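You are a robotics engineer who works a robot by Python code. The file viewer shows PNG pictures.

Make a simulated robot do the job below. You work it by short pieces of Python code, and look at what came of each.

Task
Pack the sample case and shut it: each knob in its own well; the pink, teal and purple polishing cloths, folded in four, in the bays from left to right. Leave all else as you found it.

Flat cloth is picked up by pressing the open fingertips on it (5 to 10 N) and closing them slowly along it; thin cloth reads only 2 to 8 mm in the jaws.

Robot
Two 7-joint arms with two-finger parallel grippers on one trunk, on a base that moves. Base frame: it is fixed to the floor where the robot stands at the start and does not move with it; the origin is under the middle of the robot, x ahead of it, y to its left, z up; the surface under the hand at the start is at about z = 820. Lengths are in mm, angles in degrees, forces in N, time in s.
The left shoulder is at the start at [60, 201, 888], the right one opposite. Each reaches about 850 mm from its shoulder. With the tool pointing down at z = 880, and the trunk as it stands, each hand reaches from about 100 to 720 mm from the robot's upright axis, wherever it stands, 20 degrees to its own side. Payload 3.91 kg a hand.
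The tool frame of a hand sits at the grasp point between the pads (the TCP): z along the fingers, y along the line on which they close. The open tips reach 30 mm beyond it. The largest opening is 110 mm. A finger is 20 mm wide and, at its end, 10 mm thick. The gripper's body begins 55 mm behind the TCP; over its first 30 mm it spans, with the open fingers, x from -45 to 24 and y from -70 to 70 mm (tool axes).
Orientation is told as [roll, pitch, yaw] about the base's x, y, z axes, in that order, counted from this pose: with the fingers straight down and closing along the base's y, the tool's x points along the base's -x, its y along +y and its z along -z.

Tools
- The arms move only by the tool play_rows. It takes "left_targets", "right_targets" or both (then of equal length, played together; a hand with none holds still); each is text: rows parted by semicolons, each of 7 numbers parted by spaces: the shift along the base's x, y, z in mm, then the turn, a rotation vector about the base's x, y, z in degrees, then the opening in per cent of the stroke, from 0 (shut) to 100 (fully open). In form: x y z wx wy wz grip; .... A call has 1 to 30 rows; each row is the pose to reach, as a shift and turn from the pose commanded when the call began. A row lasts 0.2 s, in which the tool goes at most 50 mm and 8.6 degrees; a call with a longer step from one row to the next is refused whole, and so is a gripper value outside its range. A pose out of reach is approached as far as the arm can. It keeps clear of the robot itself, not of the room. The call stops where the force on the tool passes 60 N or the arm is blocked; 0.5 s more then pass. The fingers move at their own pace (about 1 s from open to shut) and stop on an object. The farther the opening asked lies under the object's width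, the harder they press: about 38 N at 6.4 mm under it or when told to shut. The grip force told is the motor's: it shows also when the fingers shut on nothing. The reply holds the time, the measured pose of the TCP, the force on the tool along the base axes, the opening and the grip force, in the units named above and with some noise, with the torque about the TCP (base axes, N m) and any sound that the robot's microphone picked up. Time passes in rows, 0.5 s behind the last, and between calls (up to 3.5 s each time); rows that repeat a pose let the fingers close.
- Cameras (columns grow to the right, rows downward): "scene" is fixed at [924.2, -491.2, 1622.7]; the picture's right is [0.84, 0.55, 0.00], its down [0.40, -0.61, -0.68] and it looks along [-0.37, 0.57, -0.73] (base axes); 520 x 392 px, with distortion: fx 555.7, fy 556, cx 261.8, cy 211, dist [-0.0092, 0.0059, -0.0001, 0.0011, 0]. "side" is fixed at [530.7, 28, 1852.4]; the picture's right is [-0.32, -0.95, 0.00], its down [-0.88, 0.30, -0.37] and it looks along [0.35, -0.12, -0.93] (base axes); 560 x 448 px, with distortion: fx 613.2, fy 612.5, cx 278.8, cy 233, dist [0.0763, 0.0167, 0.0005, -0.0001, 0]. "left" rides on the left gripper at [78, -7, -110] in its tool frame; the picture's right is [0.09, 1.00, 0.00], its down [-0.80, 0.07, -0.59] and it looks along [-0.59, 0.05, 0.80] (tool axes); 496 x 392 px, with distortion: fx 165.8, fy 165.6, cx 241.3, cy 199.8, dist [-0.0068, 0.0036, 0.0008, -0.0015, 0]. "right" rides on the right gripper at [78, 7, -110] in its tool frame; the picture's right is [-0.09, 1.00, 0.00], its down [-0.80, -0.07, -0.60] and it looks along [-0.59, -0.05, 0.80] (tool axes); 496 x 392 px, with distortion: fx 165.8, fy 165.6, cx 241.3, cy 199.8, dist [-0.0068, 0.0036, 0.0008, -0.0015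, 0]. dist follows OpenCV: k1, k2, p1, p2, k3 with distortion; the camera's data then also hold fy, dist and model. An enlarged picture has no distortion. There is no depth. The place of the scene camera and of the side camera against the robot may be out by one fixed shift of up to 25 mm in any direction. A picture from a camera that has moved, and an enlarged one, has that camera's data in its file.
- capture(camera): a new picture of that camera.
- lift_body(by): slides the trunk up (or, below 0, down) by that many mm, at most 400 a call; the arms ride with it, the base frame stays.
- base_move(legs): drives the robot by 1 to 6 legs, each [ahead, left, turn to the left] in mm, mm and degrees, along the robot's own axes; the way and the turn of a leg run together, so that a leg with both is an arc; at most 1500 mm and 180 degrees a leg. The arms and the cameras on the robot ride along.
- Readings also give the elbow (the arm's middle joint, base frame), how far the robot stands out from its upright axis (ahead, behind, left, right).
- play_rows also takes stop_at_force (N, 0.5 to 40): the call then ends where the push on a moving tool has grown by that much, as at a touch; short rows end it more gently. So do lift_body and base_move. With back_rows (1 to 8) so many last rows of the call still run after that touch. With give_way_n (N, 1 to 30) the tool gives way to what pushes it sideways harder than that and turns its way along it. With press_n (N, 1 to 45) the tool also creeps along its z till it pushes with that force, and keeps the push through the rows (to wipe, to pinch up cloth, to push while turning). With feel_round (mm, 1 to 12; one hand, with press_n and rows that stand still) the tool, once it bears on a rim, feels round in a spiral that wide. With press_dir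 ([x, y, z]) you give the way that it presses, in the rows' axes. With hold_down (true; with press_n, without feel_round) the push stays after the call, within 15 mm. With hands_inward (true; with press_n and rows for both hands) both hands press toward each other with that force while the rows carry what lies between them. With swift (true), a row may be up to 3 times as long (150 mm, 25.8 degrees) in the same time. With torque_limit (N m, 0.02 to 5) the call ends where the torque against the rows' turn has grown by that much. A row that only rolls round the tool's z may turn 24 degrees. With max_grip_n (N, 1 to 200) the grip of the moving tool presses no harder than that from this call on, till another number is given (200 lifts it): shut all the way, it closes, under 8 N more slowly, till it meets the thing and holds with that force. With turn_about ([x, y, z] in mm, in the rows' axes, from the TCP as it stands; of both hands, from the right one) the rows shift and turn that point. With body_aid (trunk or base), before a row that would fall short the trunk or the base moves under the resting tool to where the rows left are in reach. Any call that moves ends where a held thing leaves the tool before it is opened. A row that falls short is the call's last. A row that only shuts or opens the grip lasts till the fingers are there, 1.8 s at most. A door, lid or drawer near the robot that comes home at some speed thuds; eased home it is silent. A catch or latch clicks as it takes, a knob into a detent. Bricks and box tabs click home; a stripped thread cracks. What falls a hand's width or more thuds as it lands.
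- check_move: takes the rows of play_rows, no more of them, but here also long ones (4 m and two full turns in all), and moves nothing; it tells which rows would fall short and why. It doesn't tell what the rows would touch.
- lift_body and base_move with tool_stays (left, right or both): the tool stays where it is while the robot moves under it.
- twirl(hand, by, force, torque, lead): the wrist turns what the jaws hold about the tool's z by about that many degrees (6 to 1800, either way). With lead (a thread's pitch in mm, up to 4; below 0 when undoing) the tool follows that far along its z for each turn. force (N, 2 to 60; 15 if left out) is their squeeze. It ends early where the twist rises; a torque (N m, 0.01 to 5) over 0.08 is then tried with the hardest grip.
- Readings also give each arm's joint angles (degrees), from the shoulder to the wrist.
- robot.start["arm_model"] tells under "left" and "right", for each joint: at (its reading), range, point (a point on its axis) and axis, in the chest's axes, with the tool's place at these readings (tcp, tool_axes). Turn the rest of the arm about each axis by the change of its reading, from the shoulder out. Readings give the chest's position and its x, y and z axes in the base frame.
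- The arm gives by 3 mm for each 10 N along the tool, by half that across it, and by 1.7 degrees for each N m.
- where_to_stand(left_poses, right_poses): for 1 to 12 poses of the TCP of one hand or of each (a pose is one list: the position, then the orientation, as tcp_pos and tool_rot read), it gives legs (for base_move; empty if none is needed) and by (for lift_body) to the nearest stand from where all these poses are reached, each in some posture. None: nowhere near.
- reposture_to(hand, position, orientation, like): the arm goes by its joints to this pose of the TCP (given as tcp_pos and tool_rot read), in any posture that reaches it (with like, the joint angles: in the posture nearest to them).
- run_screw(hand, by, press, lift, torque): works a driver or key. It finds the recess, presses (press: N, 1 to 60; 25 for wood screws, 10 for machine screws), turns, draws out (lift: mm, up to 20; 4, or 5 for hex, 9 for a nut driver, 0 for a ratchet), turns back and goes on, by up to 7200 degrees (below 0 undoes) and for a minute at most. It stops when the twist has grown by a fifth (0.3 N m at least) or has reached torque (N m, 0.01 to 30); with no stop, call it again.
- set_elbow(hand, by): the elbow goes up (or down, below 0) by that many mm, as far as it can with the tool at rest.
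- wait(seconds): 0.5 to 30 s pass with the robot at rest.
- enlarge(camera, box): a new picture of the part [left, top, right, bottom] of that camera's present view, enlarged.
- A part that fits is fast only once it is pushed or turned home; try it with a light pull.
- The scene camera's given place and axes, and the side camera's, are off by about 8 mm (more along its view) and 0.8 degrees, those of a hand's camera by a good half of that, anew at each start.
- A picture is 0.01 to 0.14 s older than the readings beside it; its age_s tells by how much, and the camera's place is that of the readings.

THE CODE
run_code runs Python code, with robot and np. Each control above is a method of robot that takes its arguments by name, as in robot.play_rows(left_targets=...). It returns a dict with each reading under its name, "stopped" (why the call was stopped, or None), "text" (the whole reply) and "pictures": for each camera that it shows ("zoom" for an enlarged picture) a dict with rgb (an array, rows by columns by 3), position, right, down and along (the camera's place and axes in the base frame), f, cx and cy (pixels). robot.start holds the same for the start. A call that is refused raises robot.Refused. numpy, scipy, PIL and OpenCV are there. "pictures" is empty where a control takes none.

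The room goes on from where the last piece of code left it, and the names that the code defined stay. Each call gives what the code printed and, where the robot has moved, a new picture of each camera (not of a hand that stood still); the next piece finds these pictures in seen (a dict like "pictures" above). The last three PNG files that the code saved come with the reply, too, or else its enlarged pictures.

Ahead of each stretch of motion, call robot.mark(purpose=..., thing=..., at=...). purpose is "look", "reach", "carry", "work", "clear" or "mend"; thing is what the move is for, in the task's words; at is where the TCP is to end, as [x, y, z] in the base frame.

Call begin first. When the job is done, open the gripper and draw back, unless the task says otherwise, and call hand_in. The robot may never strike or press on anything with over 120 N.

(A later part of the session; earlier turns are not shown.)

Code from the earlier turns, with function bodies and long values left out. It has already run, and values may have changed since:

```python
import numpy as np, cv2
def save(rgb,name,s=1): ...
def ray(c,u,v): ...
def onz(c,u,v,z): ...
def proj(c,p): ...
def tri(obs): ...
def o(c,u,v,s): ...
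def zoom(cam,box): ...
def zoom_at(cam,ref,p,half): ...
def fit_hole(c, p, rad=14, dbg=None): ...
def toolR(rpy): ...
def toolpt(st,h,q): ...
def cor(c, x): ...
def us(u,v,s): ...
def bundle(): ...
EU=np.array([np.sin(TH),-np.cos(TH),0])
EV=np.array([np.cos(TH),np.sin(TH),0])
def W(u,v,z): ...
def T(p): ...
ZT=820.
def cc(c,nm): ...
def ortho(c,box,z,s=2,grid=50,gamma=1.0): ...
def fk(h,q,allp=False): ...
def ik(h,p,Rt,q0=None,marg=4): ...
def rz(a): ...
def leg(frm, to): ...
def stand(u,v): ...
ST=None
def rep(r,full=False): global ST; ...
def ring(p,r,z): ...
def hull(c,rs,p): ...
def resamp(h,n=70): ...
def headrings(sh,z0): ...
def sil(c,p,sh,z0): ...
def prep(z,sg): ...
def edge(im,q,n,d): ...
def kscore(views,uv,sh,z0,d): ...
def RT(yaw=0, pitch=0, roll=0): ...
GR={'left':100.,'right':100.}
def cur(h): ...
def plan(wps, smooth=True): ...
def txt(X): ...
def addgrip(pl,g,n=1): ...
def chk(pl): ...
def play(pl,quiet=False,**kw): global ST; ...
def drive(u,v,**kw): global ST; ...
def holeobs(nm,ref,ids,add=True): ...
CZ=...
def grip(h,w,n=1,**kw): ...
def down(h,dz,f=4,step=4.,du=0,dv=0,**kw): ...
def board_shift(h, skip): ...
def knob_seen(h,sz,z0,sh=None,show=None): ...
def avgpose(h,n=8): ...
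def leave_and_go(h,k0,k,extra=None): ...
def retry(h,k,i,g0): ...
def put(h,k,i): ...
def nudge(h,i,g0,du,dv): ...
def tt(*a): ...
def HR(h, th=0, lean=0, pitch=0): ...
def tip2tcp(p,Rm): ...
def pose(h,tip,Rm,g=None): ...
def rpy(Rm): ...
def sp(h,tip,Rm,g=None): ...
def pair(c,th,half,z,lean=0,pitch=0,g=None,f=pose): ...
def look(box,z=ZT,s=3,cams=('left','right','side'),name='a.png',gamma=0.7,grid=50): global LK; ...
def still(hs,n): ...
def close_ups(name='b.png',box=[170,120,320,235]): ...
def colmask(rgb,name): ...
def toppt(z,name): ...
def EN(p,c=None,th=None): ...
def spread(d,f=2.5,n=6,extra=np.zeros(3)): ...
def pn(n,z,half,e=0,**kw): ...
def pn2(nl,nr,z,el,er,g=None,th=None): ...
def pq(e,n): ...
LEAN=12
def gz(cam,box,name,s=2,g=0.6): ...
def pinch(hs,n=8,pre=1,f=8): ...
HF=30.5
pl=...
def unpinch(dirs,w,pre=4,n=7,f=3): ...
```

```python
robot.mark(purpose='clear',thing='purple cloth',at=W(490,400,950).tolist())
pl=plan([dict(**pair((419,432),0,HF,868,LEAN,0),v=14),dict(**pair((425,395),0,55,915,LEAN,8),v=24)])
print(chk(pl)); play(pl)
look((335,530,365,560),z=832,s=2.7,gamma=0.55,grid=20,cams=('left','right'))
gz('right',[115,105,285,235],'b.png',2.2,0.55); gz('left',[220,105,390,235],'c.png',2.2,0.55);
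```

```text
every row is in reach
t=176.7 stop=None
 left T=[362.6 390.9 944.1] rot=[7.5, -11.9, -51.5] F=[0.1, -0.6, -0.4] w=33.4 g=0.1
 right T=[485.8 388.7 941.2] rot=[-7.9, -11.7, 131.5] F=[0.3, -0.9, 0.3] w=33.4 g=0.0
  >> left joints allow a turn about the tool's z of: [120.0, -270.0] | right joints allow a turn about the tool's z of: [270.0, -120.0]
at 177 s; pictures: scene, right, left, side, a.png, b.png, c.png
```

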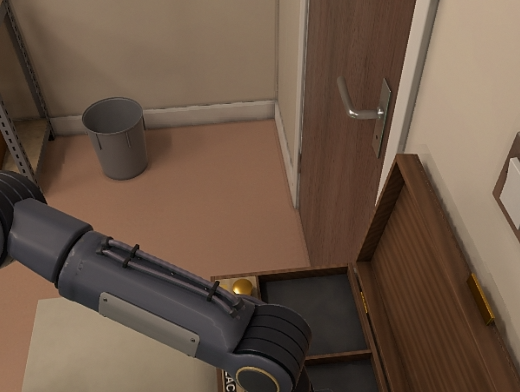

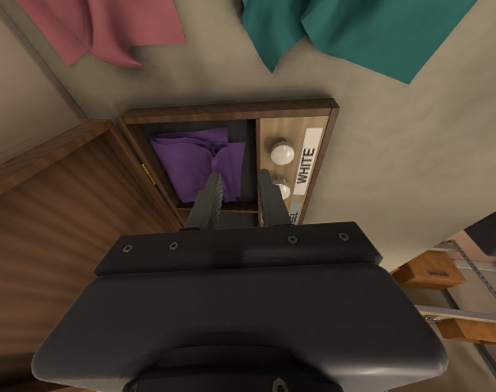

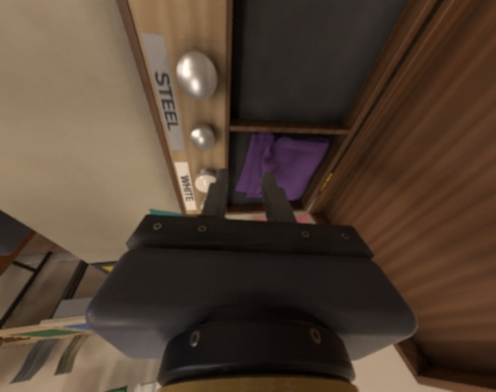

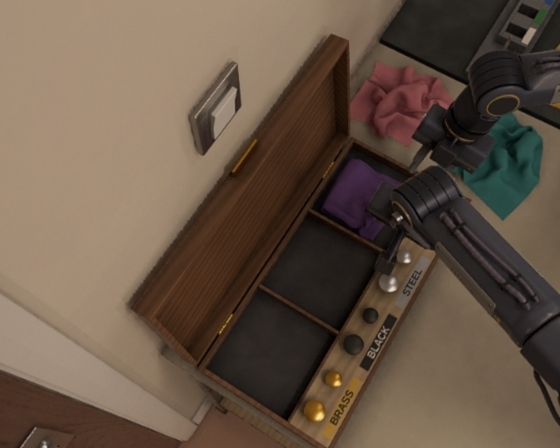

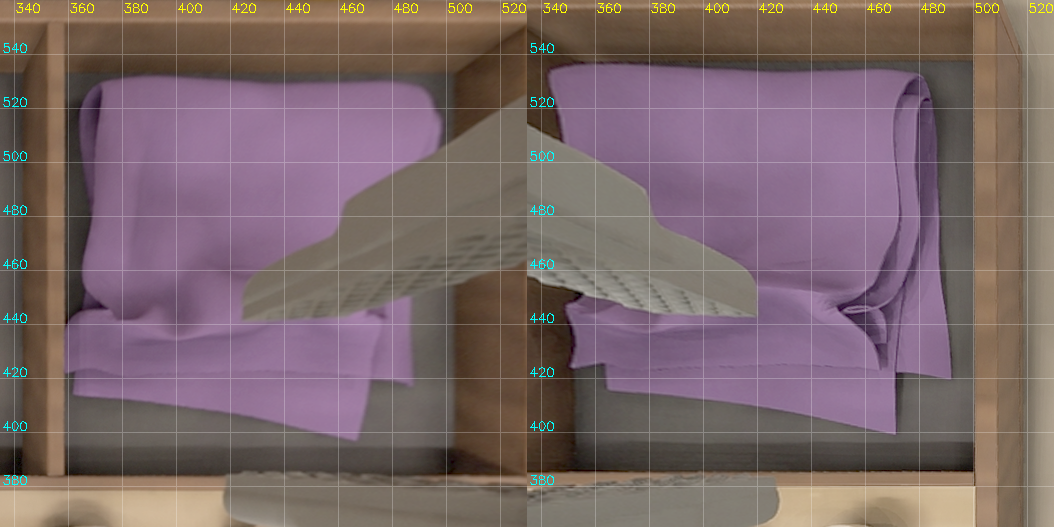

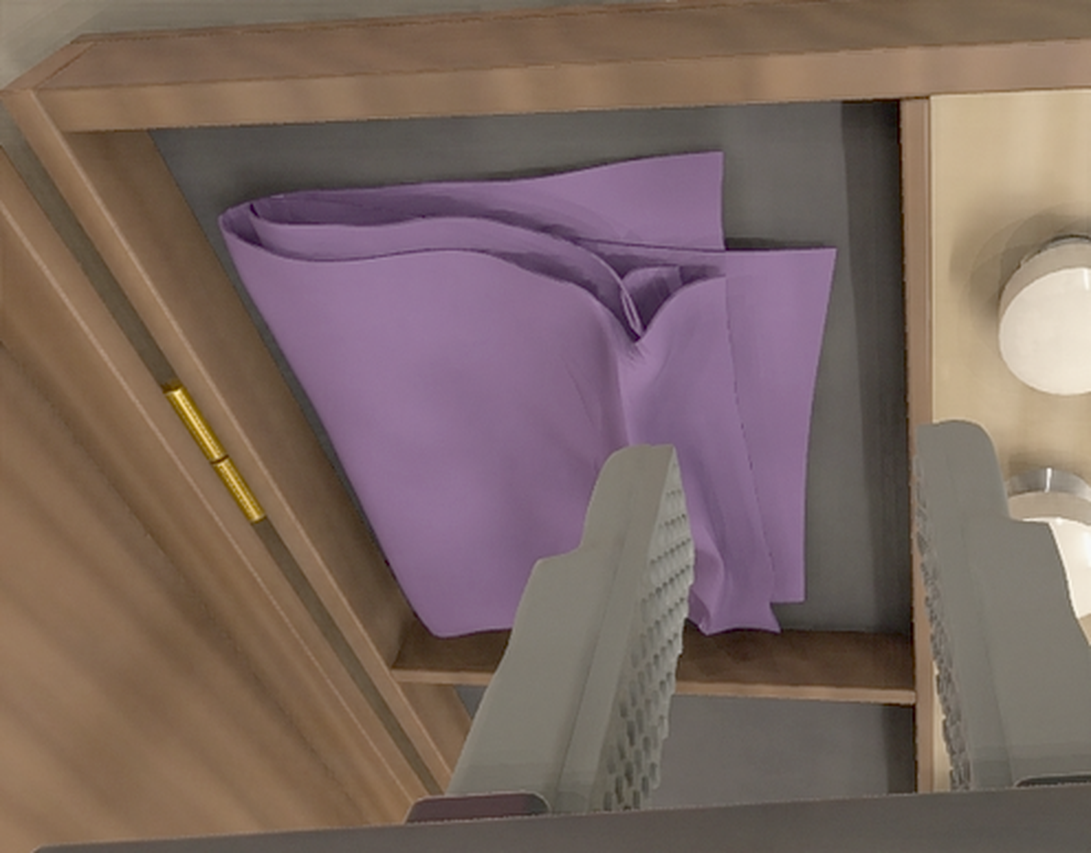

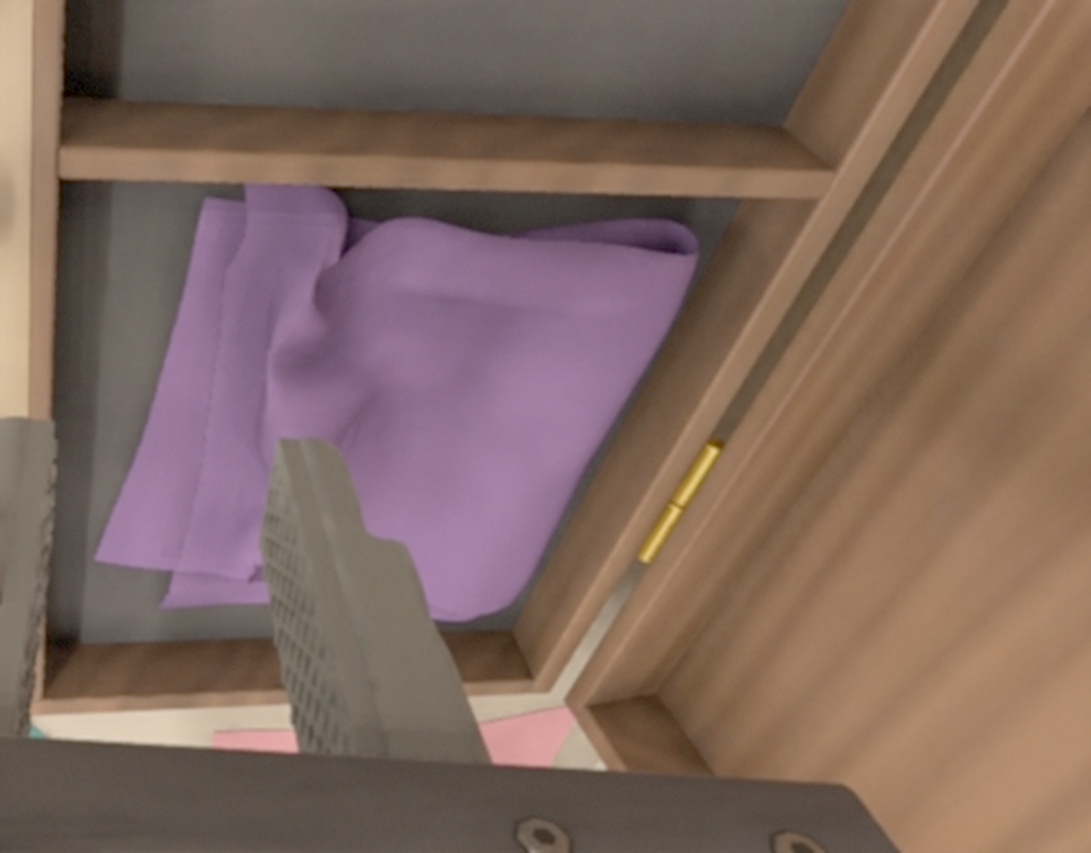

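```python
robot.mark(purpose='mend',thing='purple cloth (pleat)',at=W(456,437,862).tolist())
Rr=HR('right',0,4)
pl=plan([dict(right=pose('right',(453,445,880),Rr,18),left=pose('left',(320,385,915),HR('left',0,LEAN,8),33),v=22),dict(right=pose('right',(453,445,840),Rr,18),v=14)])
print(chk(pl)); play(pl,quiet=True)
play(still(['right'],6),press_n=4,press_dir=[0,0,-1])
gz('right',[170,110,310,220],'b.png',1.6,0.55);
```

```text
every row is in reach
  >> left joints allow a turn about the tool's z of: [110.0, -280.0] | right joints allow a turn about the tool's z of: [240.0, -100.0]
t=180.4 stop=None
 left T=[314.  380.7 943.6] rot=[8.5, -12.1, -52.3] F=[-0.4, -0.1, 0.1] w=33.4 g=0.0
 right T=[454.9 447.1 862.9] rot=[0.0, -4.2, 130.2] F=[-1.0, -0.7, 4.9] w=18.3 g=0.5
  >> right joints allow a turn about the tool's z of: [240.0, -100.0]
at 180 s; pictures: scene, right, left, side, b.png
```

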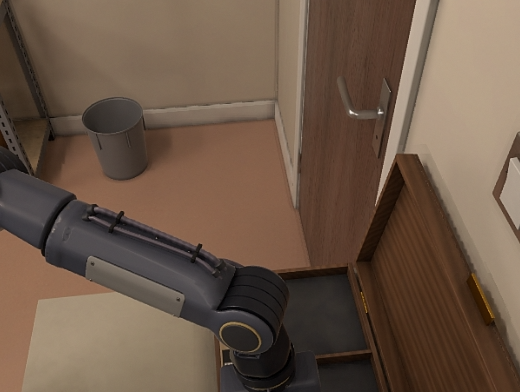

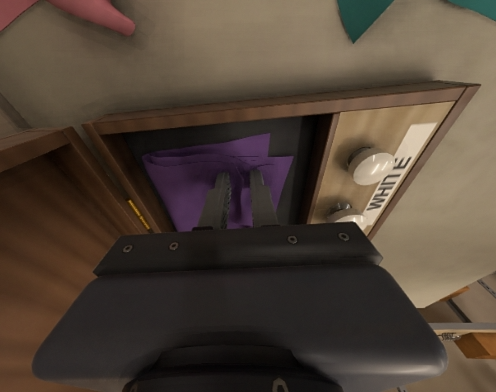

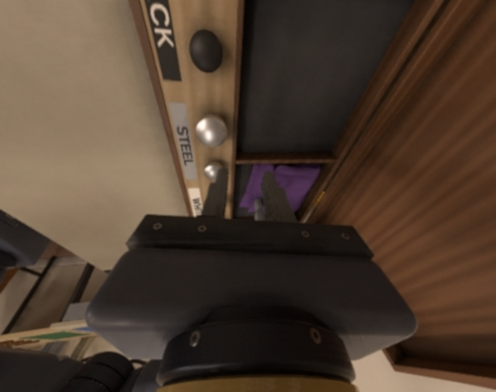

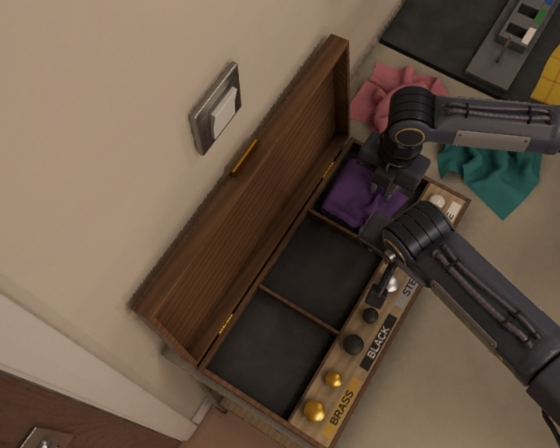

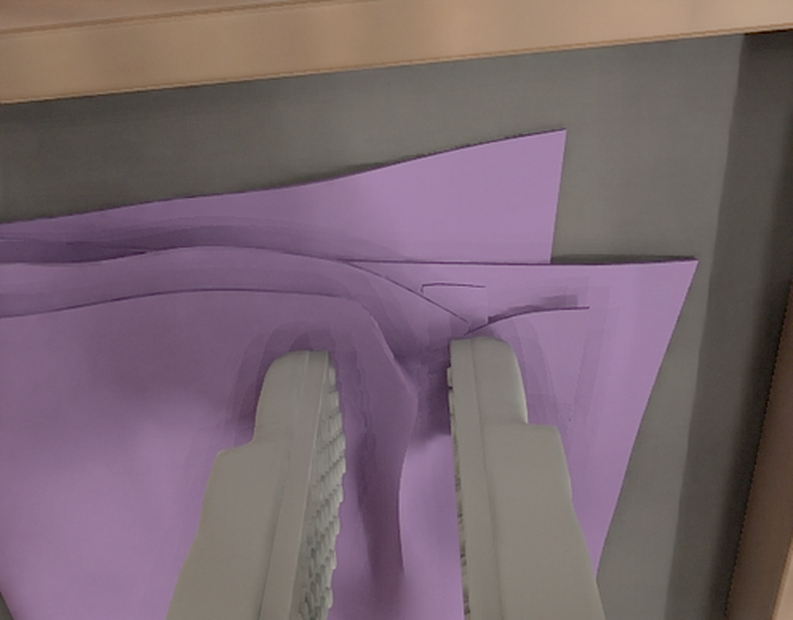

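```python
robot.mark(purpose='clear',thing='purple cloth',at=W(500,410,950).tolist())
pl=plan([dict(right=pose('right',(453,446,865),Rr,18),v=14),dict(right=pose('right',(490,410,915),HR('right',0,4,6),30),v=24)])
play(pl)
look((335,530,365,560),z=832,s=2.7,gamma=0.55,grid=20,cams=('left','right','side'))
gz('right',[130,115,270,225],'b.png',2.2,0.55);
```

```text
t=182.5 stop=None
 left T=[314.1 381.  943.4] rot=[8.5, -12.1, -52.3] F=[-0.1, -0.2, 0.0] w=33.4 g=0.0
 right T=[493.4 403.  942.1] rot=[-6.1, -4.1, 130.1] F=[-0.3, 0.8, -0.3] w=29.5 g=0.0
  >> right joints allow a turn about the tool's z of: [250.0, -120.0]
at 182 s; pictures: scene, right, side, a.png, b.png
```

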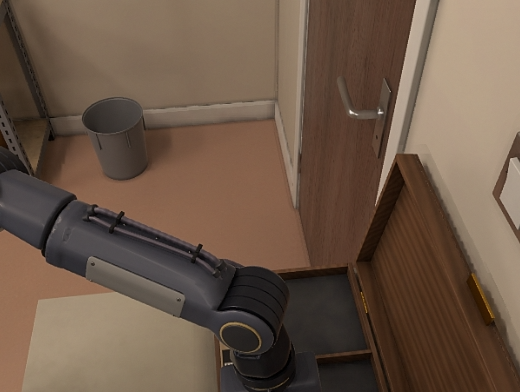

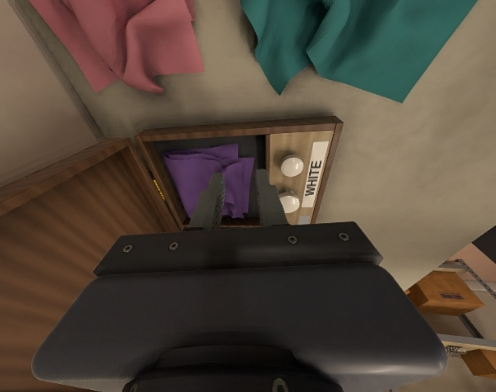

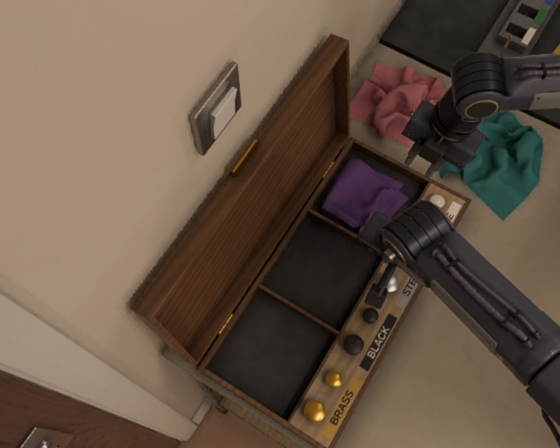

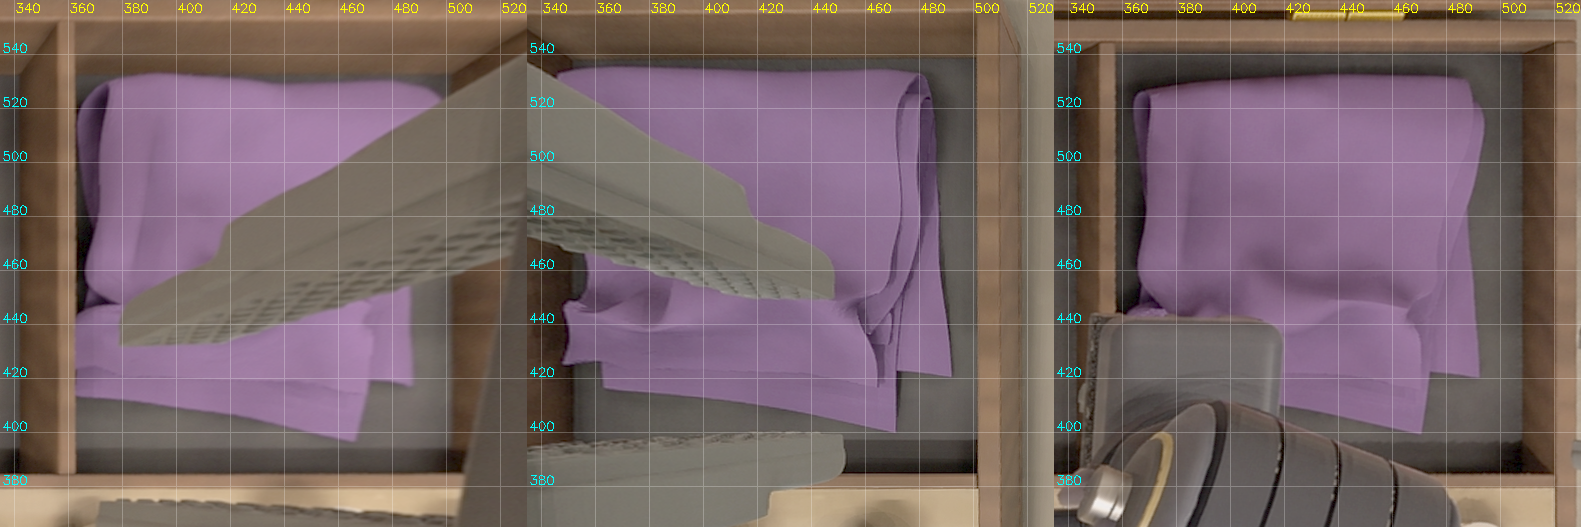

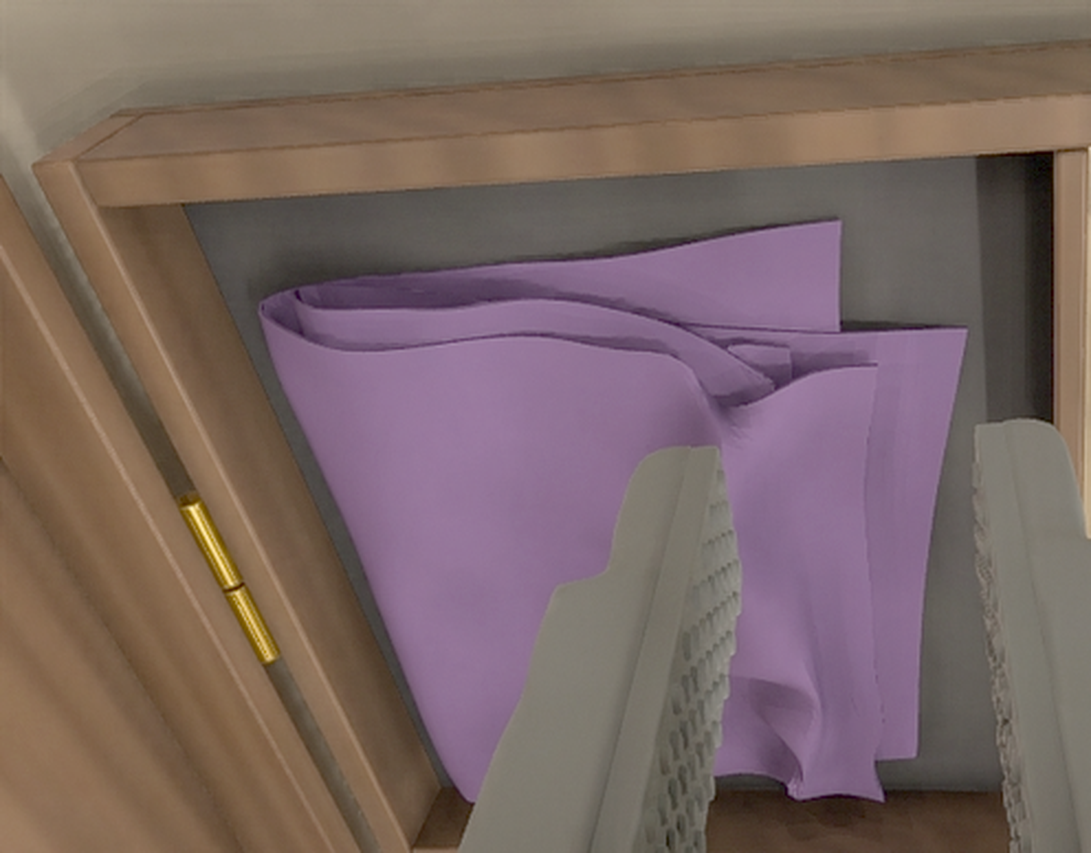

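```python
zr=gz('right',[225,0,375,115],'b.png',2.2,0.55); zs=gz('side',[425,110,545,220],'c.png',1.8,0.55)
save(np.hstack([ortho(cc(CZ['tealS'],'side'),(515,655,290,440),ZT,3.6,20,0.55),ortho(cc(zr,'right'),(515,655,290,440),ZT,3.6,20,0.55),ortho(cc(CZ['tealR'],'right'),(515,655,290,440),ZT,3.6,20,0.55)]),'a.png')
```

```text
at 182 s; pictures: b.png, c.png, a.png
```

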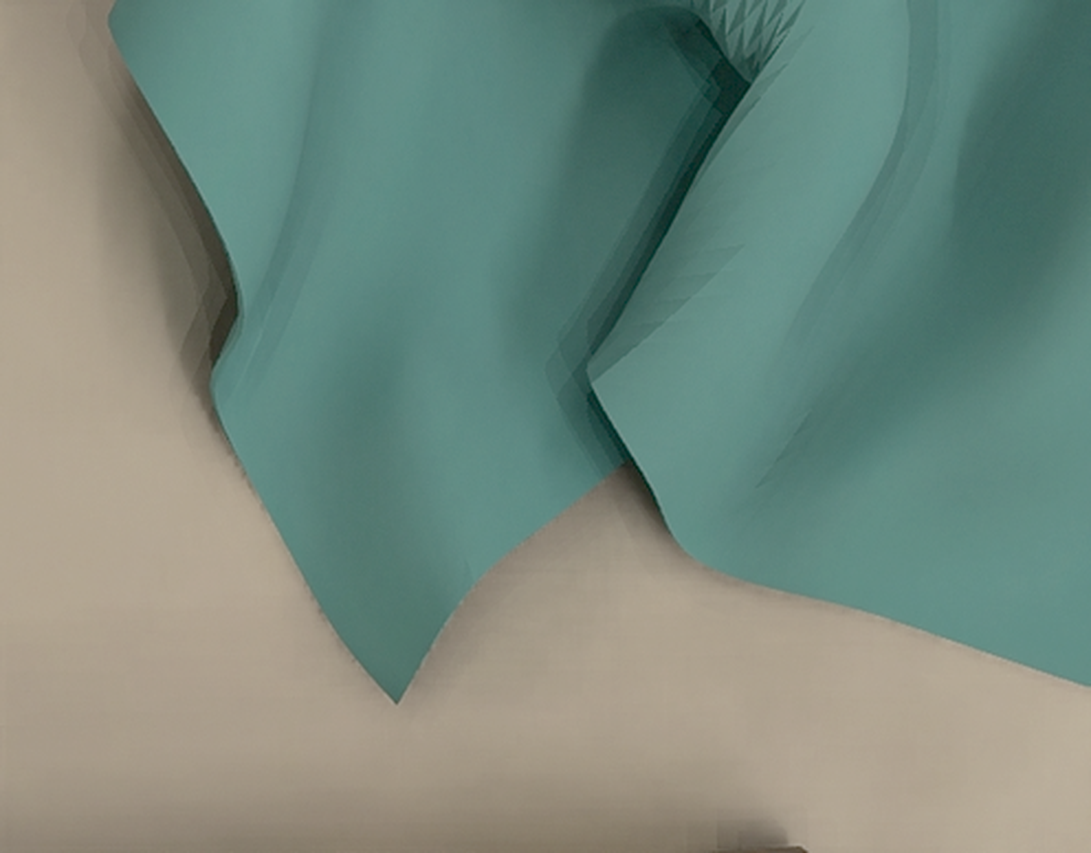

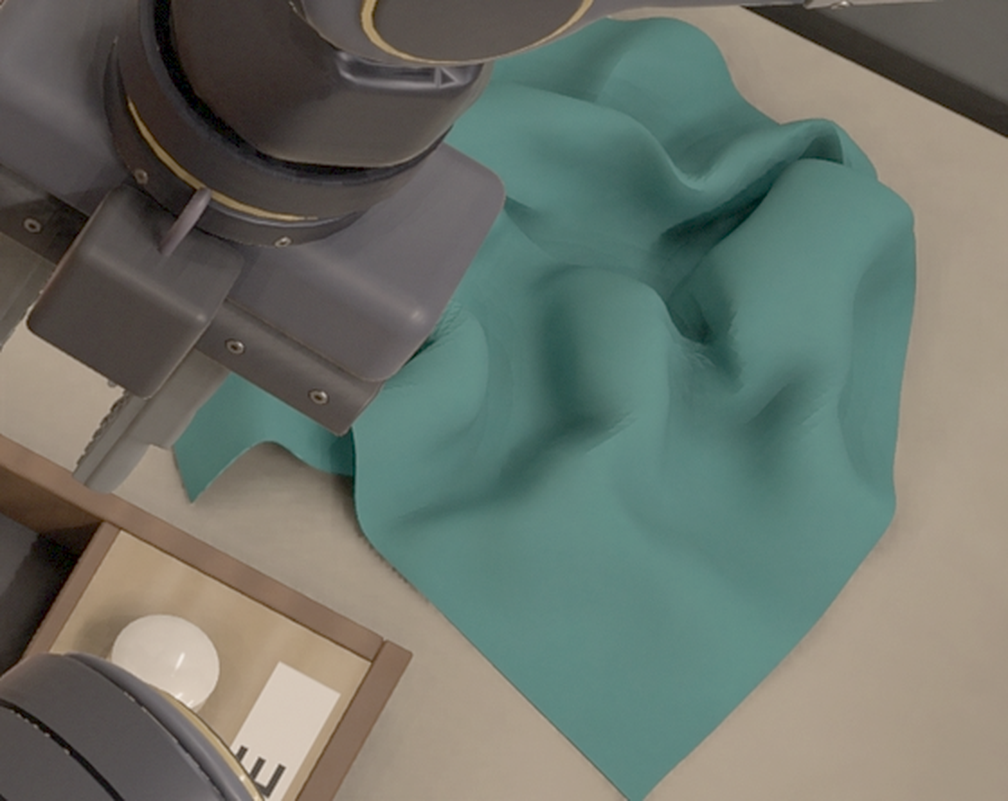

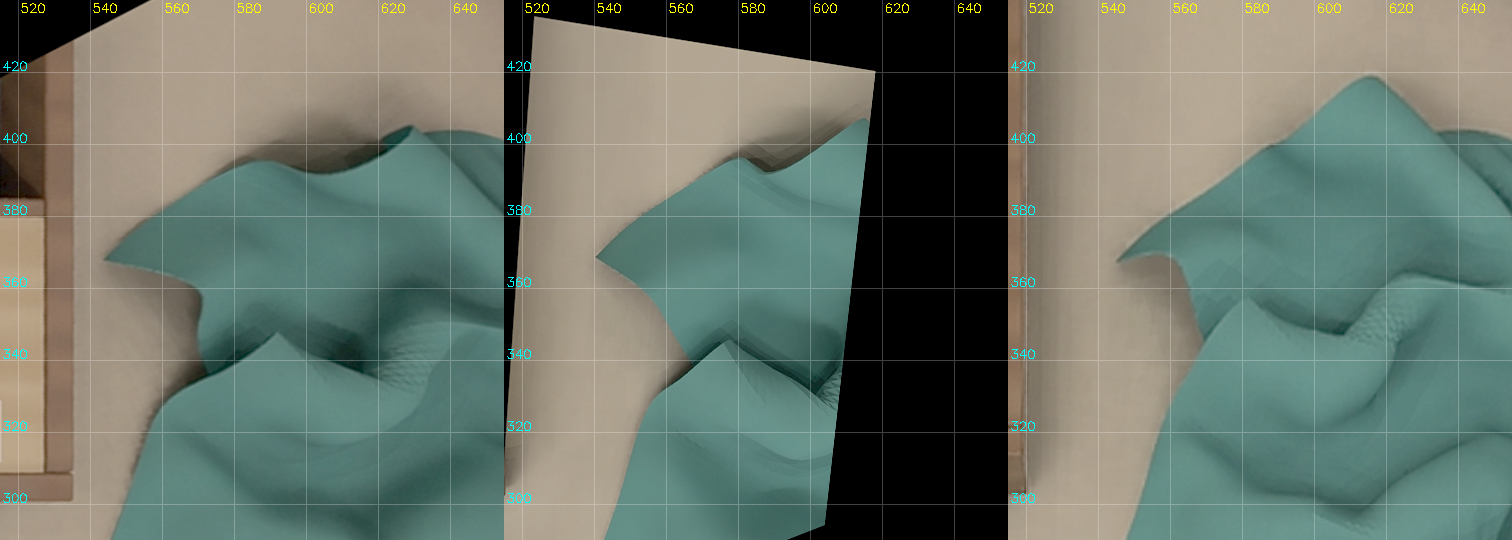

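```python
bnow=T([*ST['robot x, y, heading'][:2],0]); sh=np.array([bnow[0]-540,bnow[1]+262,0])
PL=np.array([552.8,241.3]); RL=HR('left',74); RRf=HR('left',120)
robot.mark(purpose='reach',thing='teal cloth',at=W(*PL,852).tolist())
pl=plan([dict(left=sp('left',(*PL,900),RL,32),right=sp('right',(680,340,960),HR('left',135),32))])
print(chk(pl)); play(pl,quiet=True)
drive(540,-262)
look((500,680,200,420),cams=('left','right'),s=3.5,grid=20,gamma=0.6);
print(chk(plan([dict(left=pose('left',(*PL,821),RL,32)),dict(left=pose('left',(533,180,835),RL,0)),dict(right=pose('right',(568,371,900),HR('left',128),32)),dict(right=pose('right',(568,371,821),HR('left',128),32))])))
```

```text
every row is in reach
  >> left joints allow a turn about the tool's z of: [220.0, -200.0] | right joints allow a turn about the tool's z of: [210.0, -160.0]
t=188.0 stop=None
 left T=[549.  241.3 929.1] rot=[-0.1, 0.5, 24.3] F=[-0.8, 0.4, 0.5] w=32.7 g=0.0
 right T=[676.2 343.9 989.5] rot=[0.1, 0.2, 85.2] F=[0.3, 1.0, 0.8] w=31.5 g=0.0
 base [ 540. -263.    0.] 39.9
every row is in reach
at 188 s; pictures: scene, right, left, side, a.png
```

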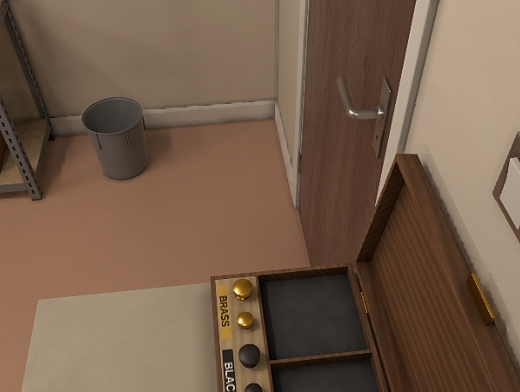

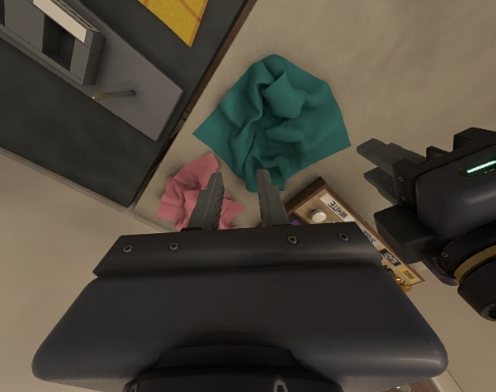

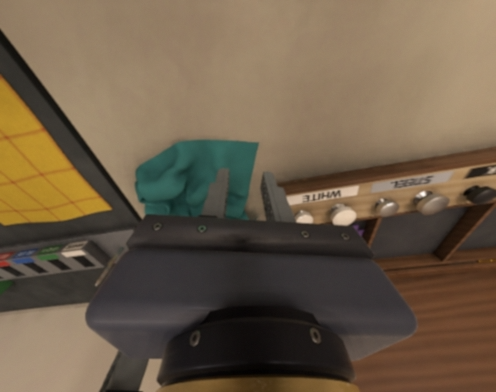

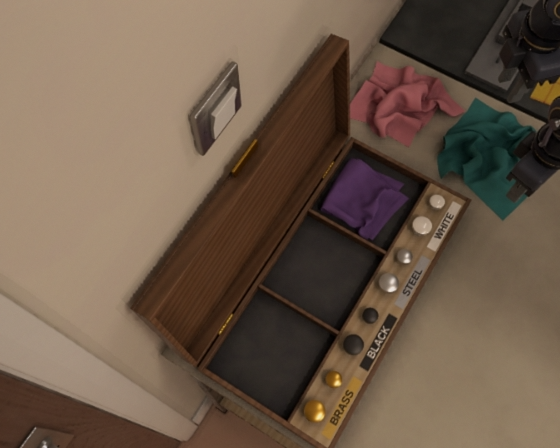

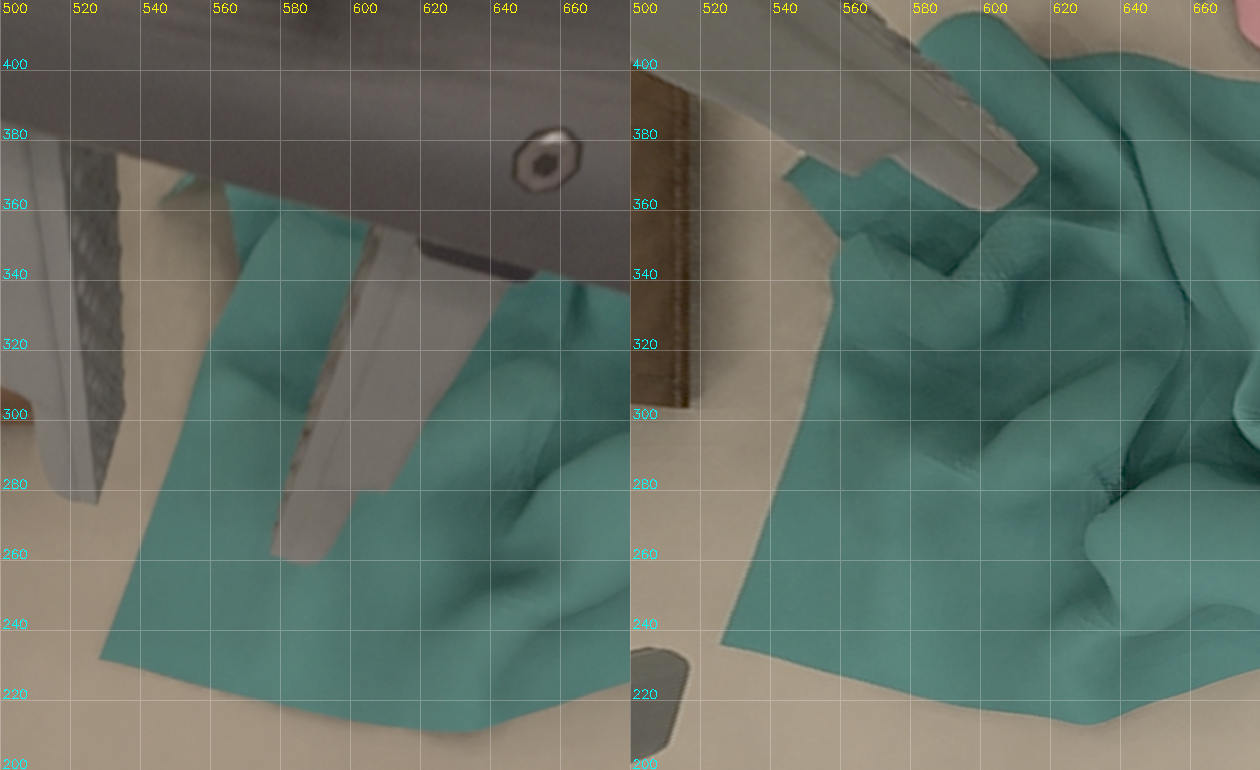

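```python
def pinch(hs,n=7,pre=5,f=7,dirs=None):
    pl={}
    for h in hs:
        w=GR[h]*1.1; d=np.zeros(3) if dirs is None else (EU*dirs[h][0]+EV*dirs[h][1])*(w-2)/2
        pl[h]=np.array([[0,0,0,0,0,0,GR[h]]]*pre+[[*(d*(i+1)/n),0,0,0,GR[h]*(1-(i+1)/n)] for i in range(n)]+[[*d,0,0,0,0]]*2,float)
    play(pl,press_n=f,press_dir=[0,0,-1],quiet=True)
    if ST['stopped'] or min(ST[h+'_grip_force'] for h in hs)<25:
        for h in hs: GR[h]=0.
        play(still(hs,1),quiet=True)
    rep(ST)
PL=np.array([553.7,239.])
play(plan([dict(left=pose('left',(*PL,827),RL,28),v=22)]),quiet=True)
pinch(['left'])
assert ST['left_gripper_width']>0.9
robot.mark(purpose='work',thing='teal cloth (draw the edge open)',at=W(535,178,865).tolist())
play(plan([dict(left=pose('left',(548,222,833),RL,0),v=12),dict(left=pose('left',(535,178,835),RL,0),right=pose('right',(600,345,915),HR('left',120),28),v=20)]))
look((500,700,200,430),cams=('right','side'),s=3.3,grid=20,gamma=0.6);
```

```text
>> left joints allow a turn about the tool's z of: [220.0, -200.0]
  >> left joints allow a turn about the tool's z of: [220.0, -200.0]
t=194.8 stop=None
 left T=[553.8 240.  852.1] rot=[-0.2, 0.2, 24.1] F=[-2.0, -0.3, 6.3] w=1.8 g=38.0
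 right T=[675.6 344.7 989. ] rot=[0.1, 0.2, 85.2] F=[0.2, 0.6, 0.0] w=31.5 g=0.0
t=197.1 stop=None
 left T=[536.3 176.7 860.3] rot=[0.2, -0.1, 23.8] F=[-0.8, 0.4, 0.3] w=1.8 g=37.5
 right T=[601.3 344.5 946.5] rot=[0.1, -0.4, 70.0] F=[0.1, -0.4, 0.0] w=28.4 g=0.0
  >> left joints allow a turn about the tool's z of: [230.0, -200.0] | right joints allow a turn about the tool's z of: [190.0, -180.0]
at 197 s; pictures: scene, right, left, side, a.png
```

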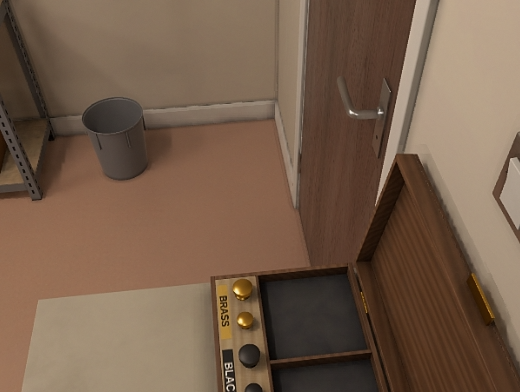

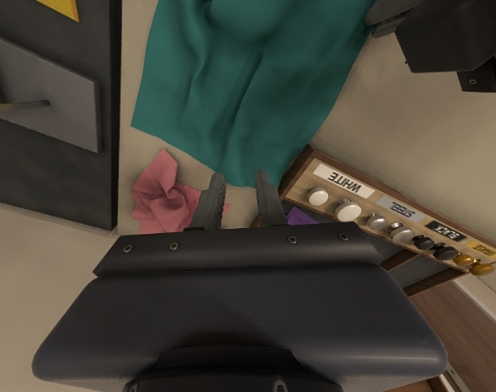

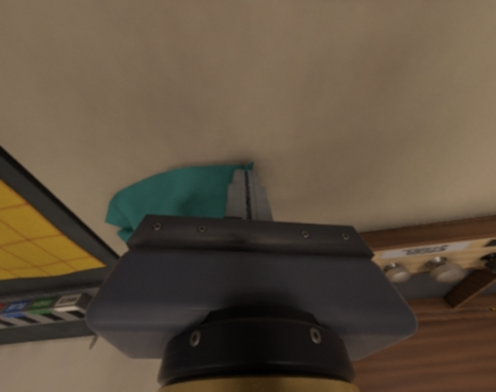

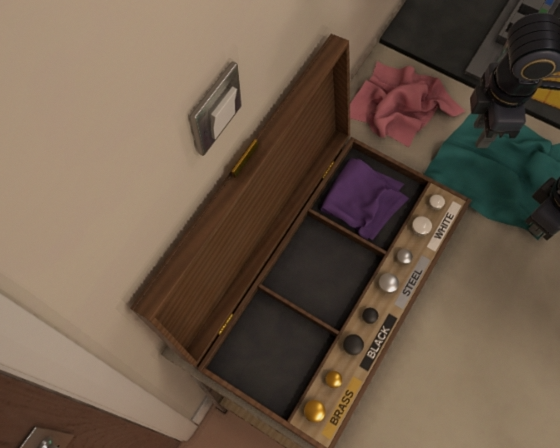

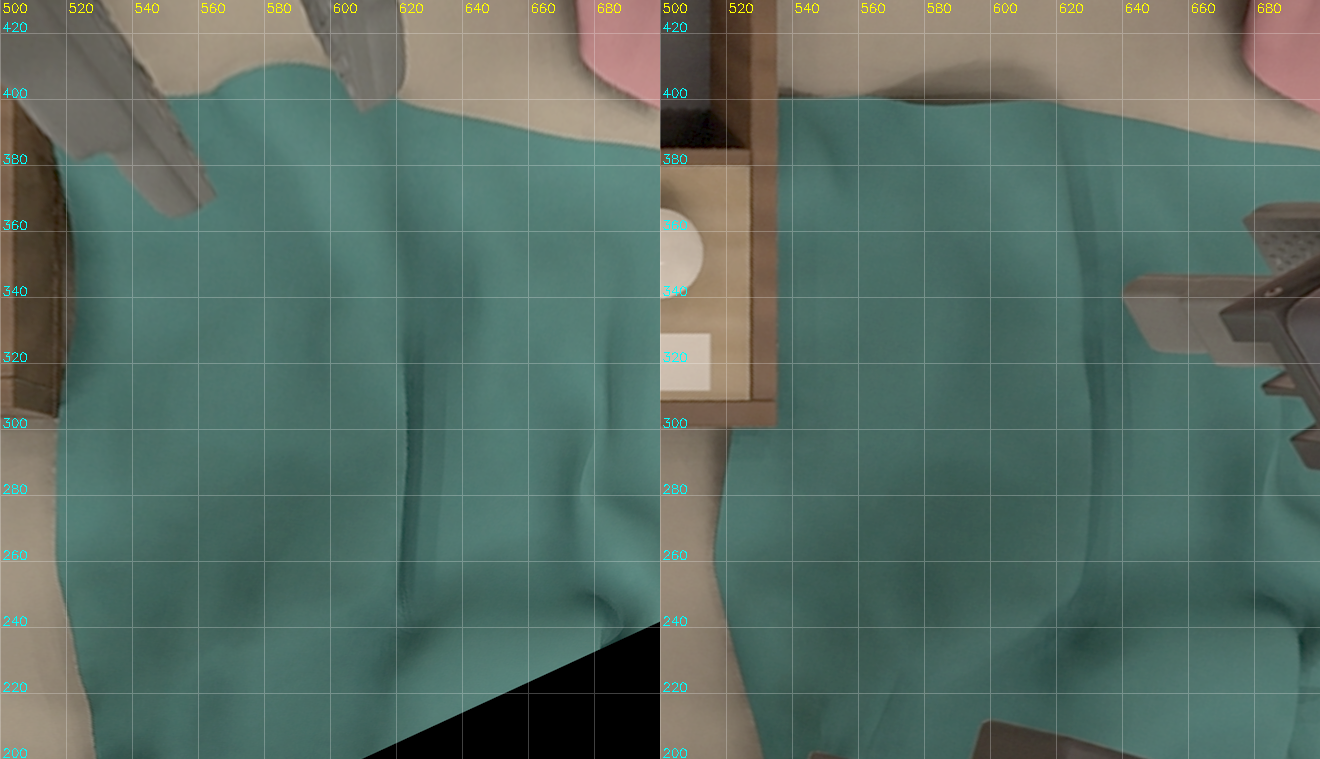

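```python
robot.mark(purpose='work',thing='teal cloth (draw it clear of the case)',at=W(545,50,865).tolist())
pl=plan([dict(left=pose('left',(545,50,833),HR('left',88),0),right=pose('right',(560,255,905),HR('left',95),28),v=22)])
print(chk(pl)); play(pl)
look((470,760,30,380),cams=('right','side'),s=2.4,grid=20,gamma=0.6);
```

```text
every row is in reach
t=199.2 stop=None
 left T=[544.1  50.7 863.5] rot=[-0.1, 0.1, 38.0] F=[0.0, 0.3, -0.8] w=1.9 g=38.4
 right T=[558.9 253.6 934.2] rot=[-0.3, 0.4, 45.0] F=[-0.8, -0.3, 0.0] w=28.4 g=0.0
  >> left joints allow a turn about the tool's z of: [270.0, -180.0] | right joints allow a turn about the tool's z of: [170.0, -220.0]
at 199 s; pictures: scene, right, left, side, a.png
```

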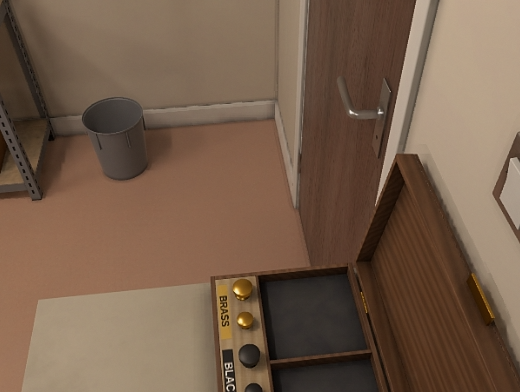

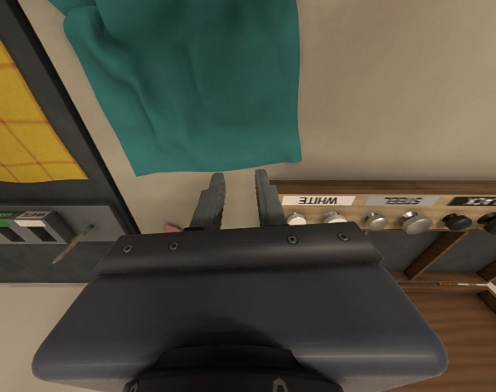

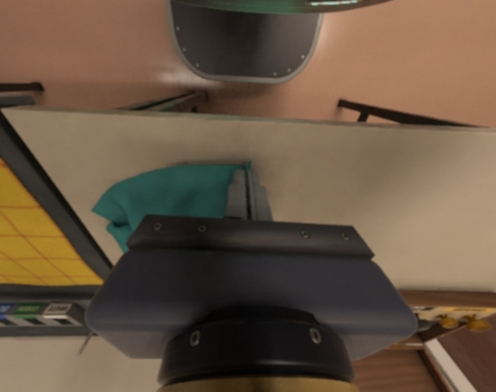

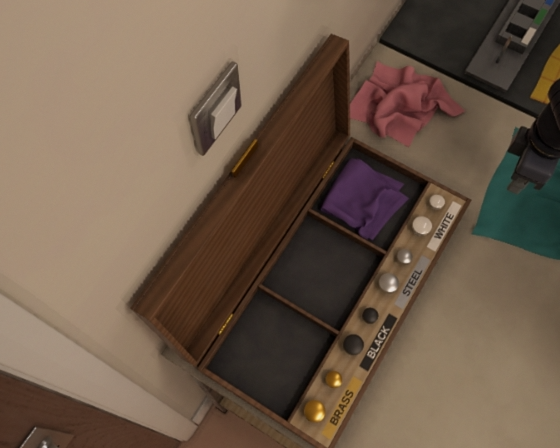

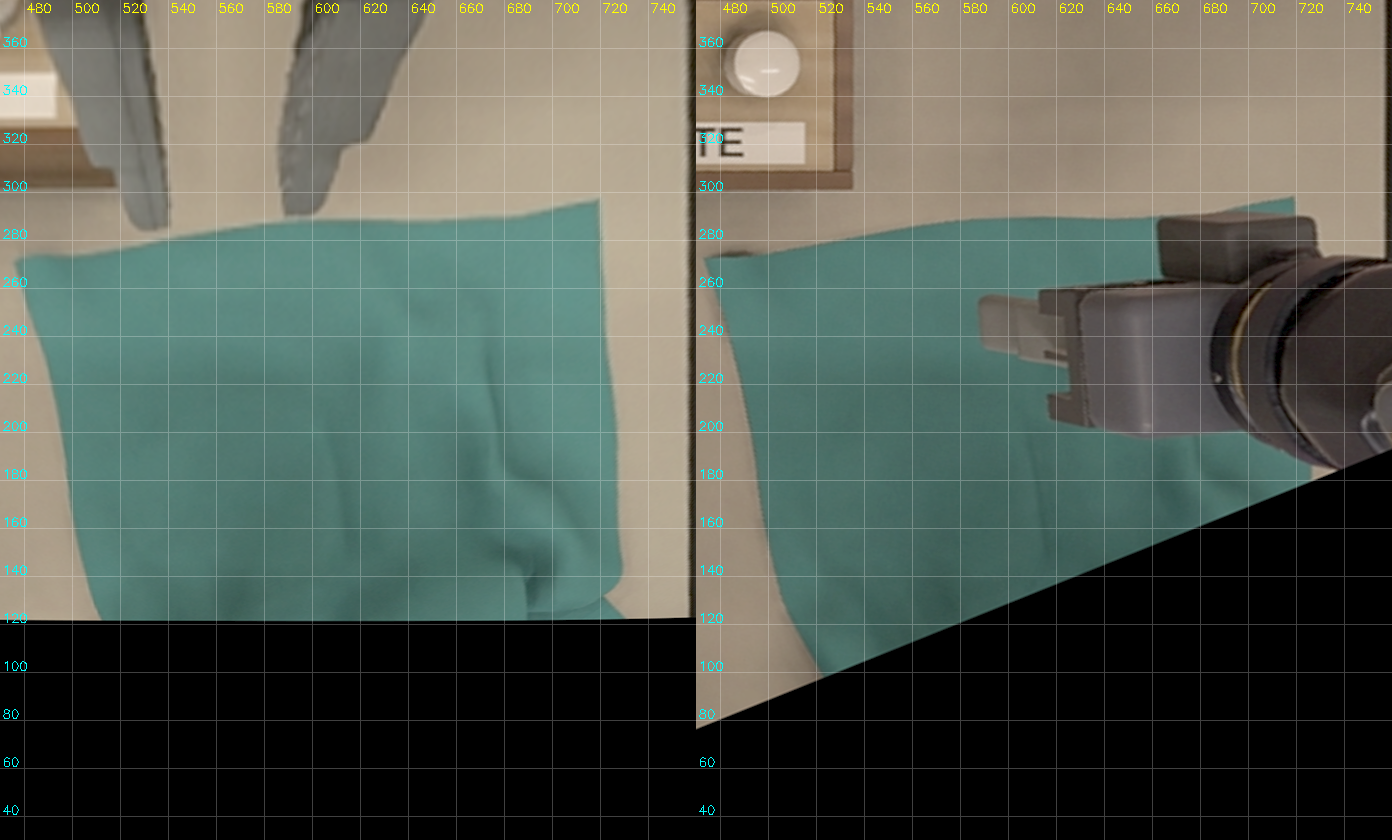

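```python
PR=np.array([500.5,264.]); RR=HR('left',101)
robot.mark(purpose='reach',thing='teal cloth (second corner)',at=W(*PR,852).tolist())
pl=plan([dict(right=pose('right',(*PR,868),RR,28),v=26),dict(right=pose('right',(*PR,827),RR,28),v=18)])
t_=chk(pl); print(t_); assert 'every row' in t_
play(pl,quiet=True)
gz('right',[170,120,320,235],'a.png',1.3,0.6)
pinch(['right'])
close_ups()
```

```text
every row is in reach
  >> right joints allow a turn about the tool's z of: [160.0, -220.0]
  >> right joints allow a turn about the tool's z of: [160.0, -220.0]
  >> right joints allow a turn about the tool's z of: [160.0, -220.0]
t=205.1 stop=None
 left T=[543.8  50.8 863.5] rot=[-0.1, 0.1, 38.0] F=[0.9, -0.6, 1.2] w=1.9 g=37.4
 right T=[500.4 264.9 850.6] rot=[0.2, -0.2, 51.0] F=[-0.6, 0.2, 6.1] w=2.0 g=24.2
at 205 s; pictures: scene, right, side, a.png, b.png
```

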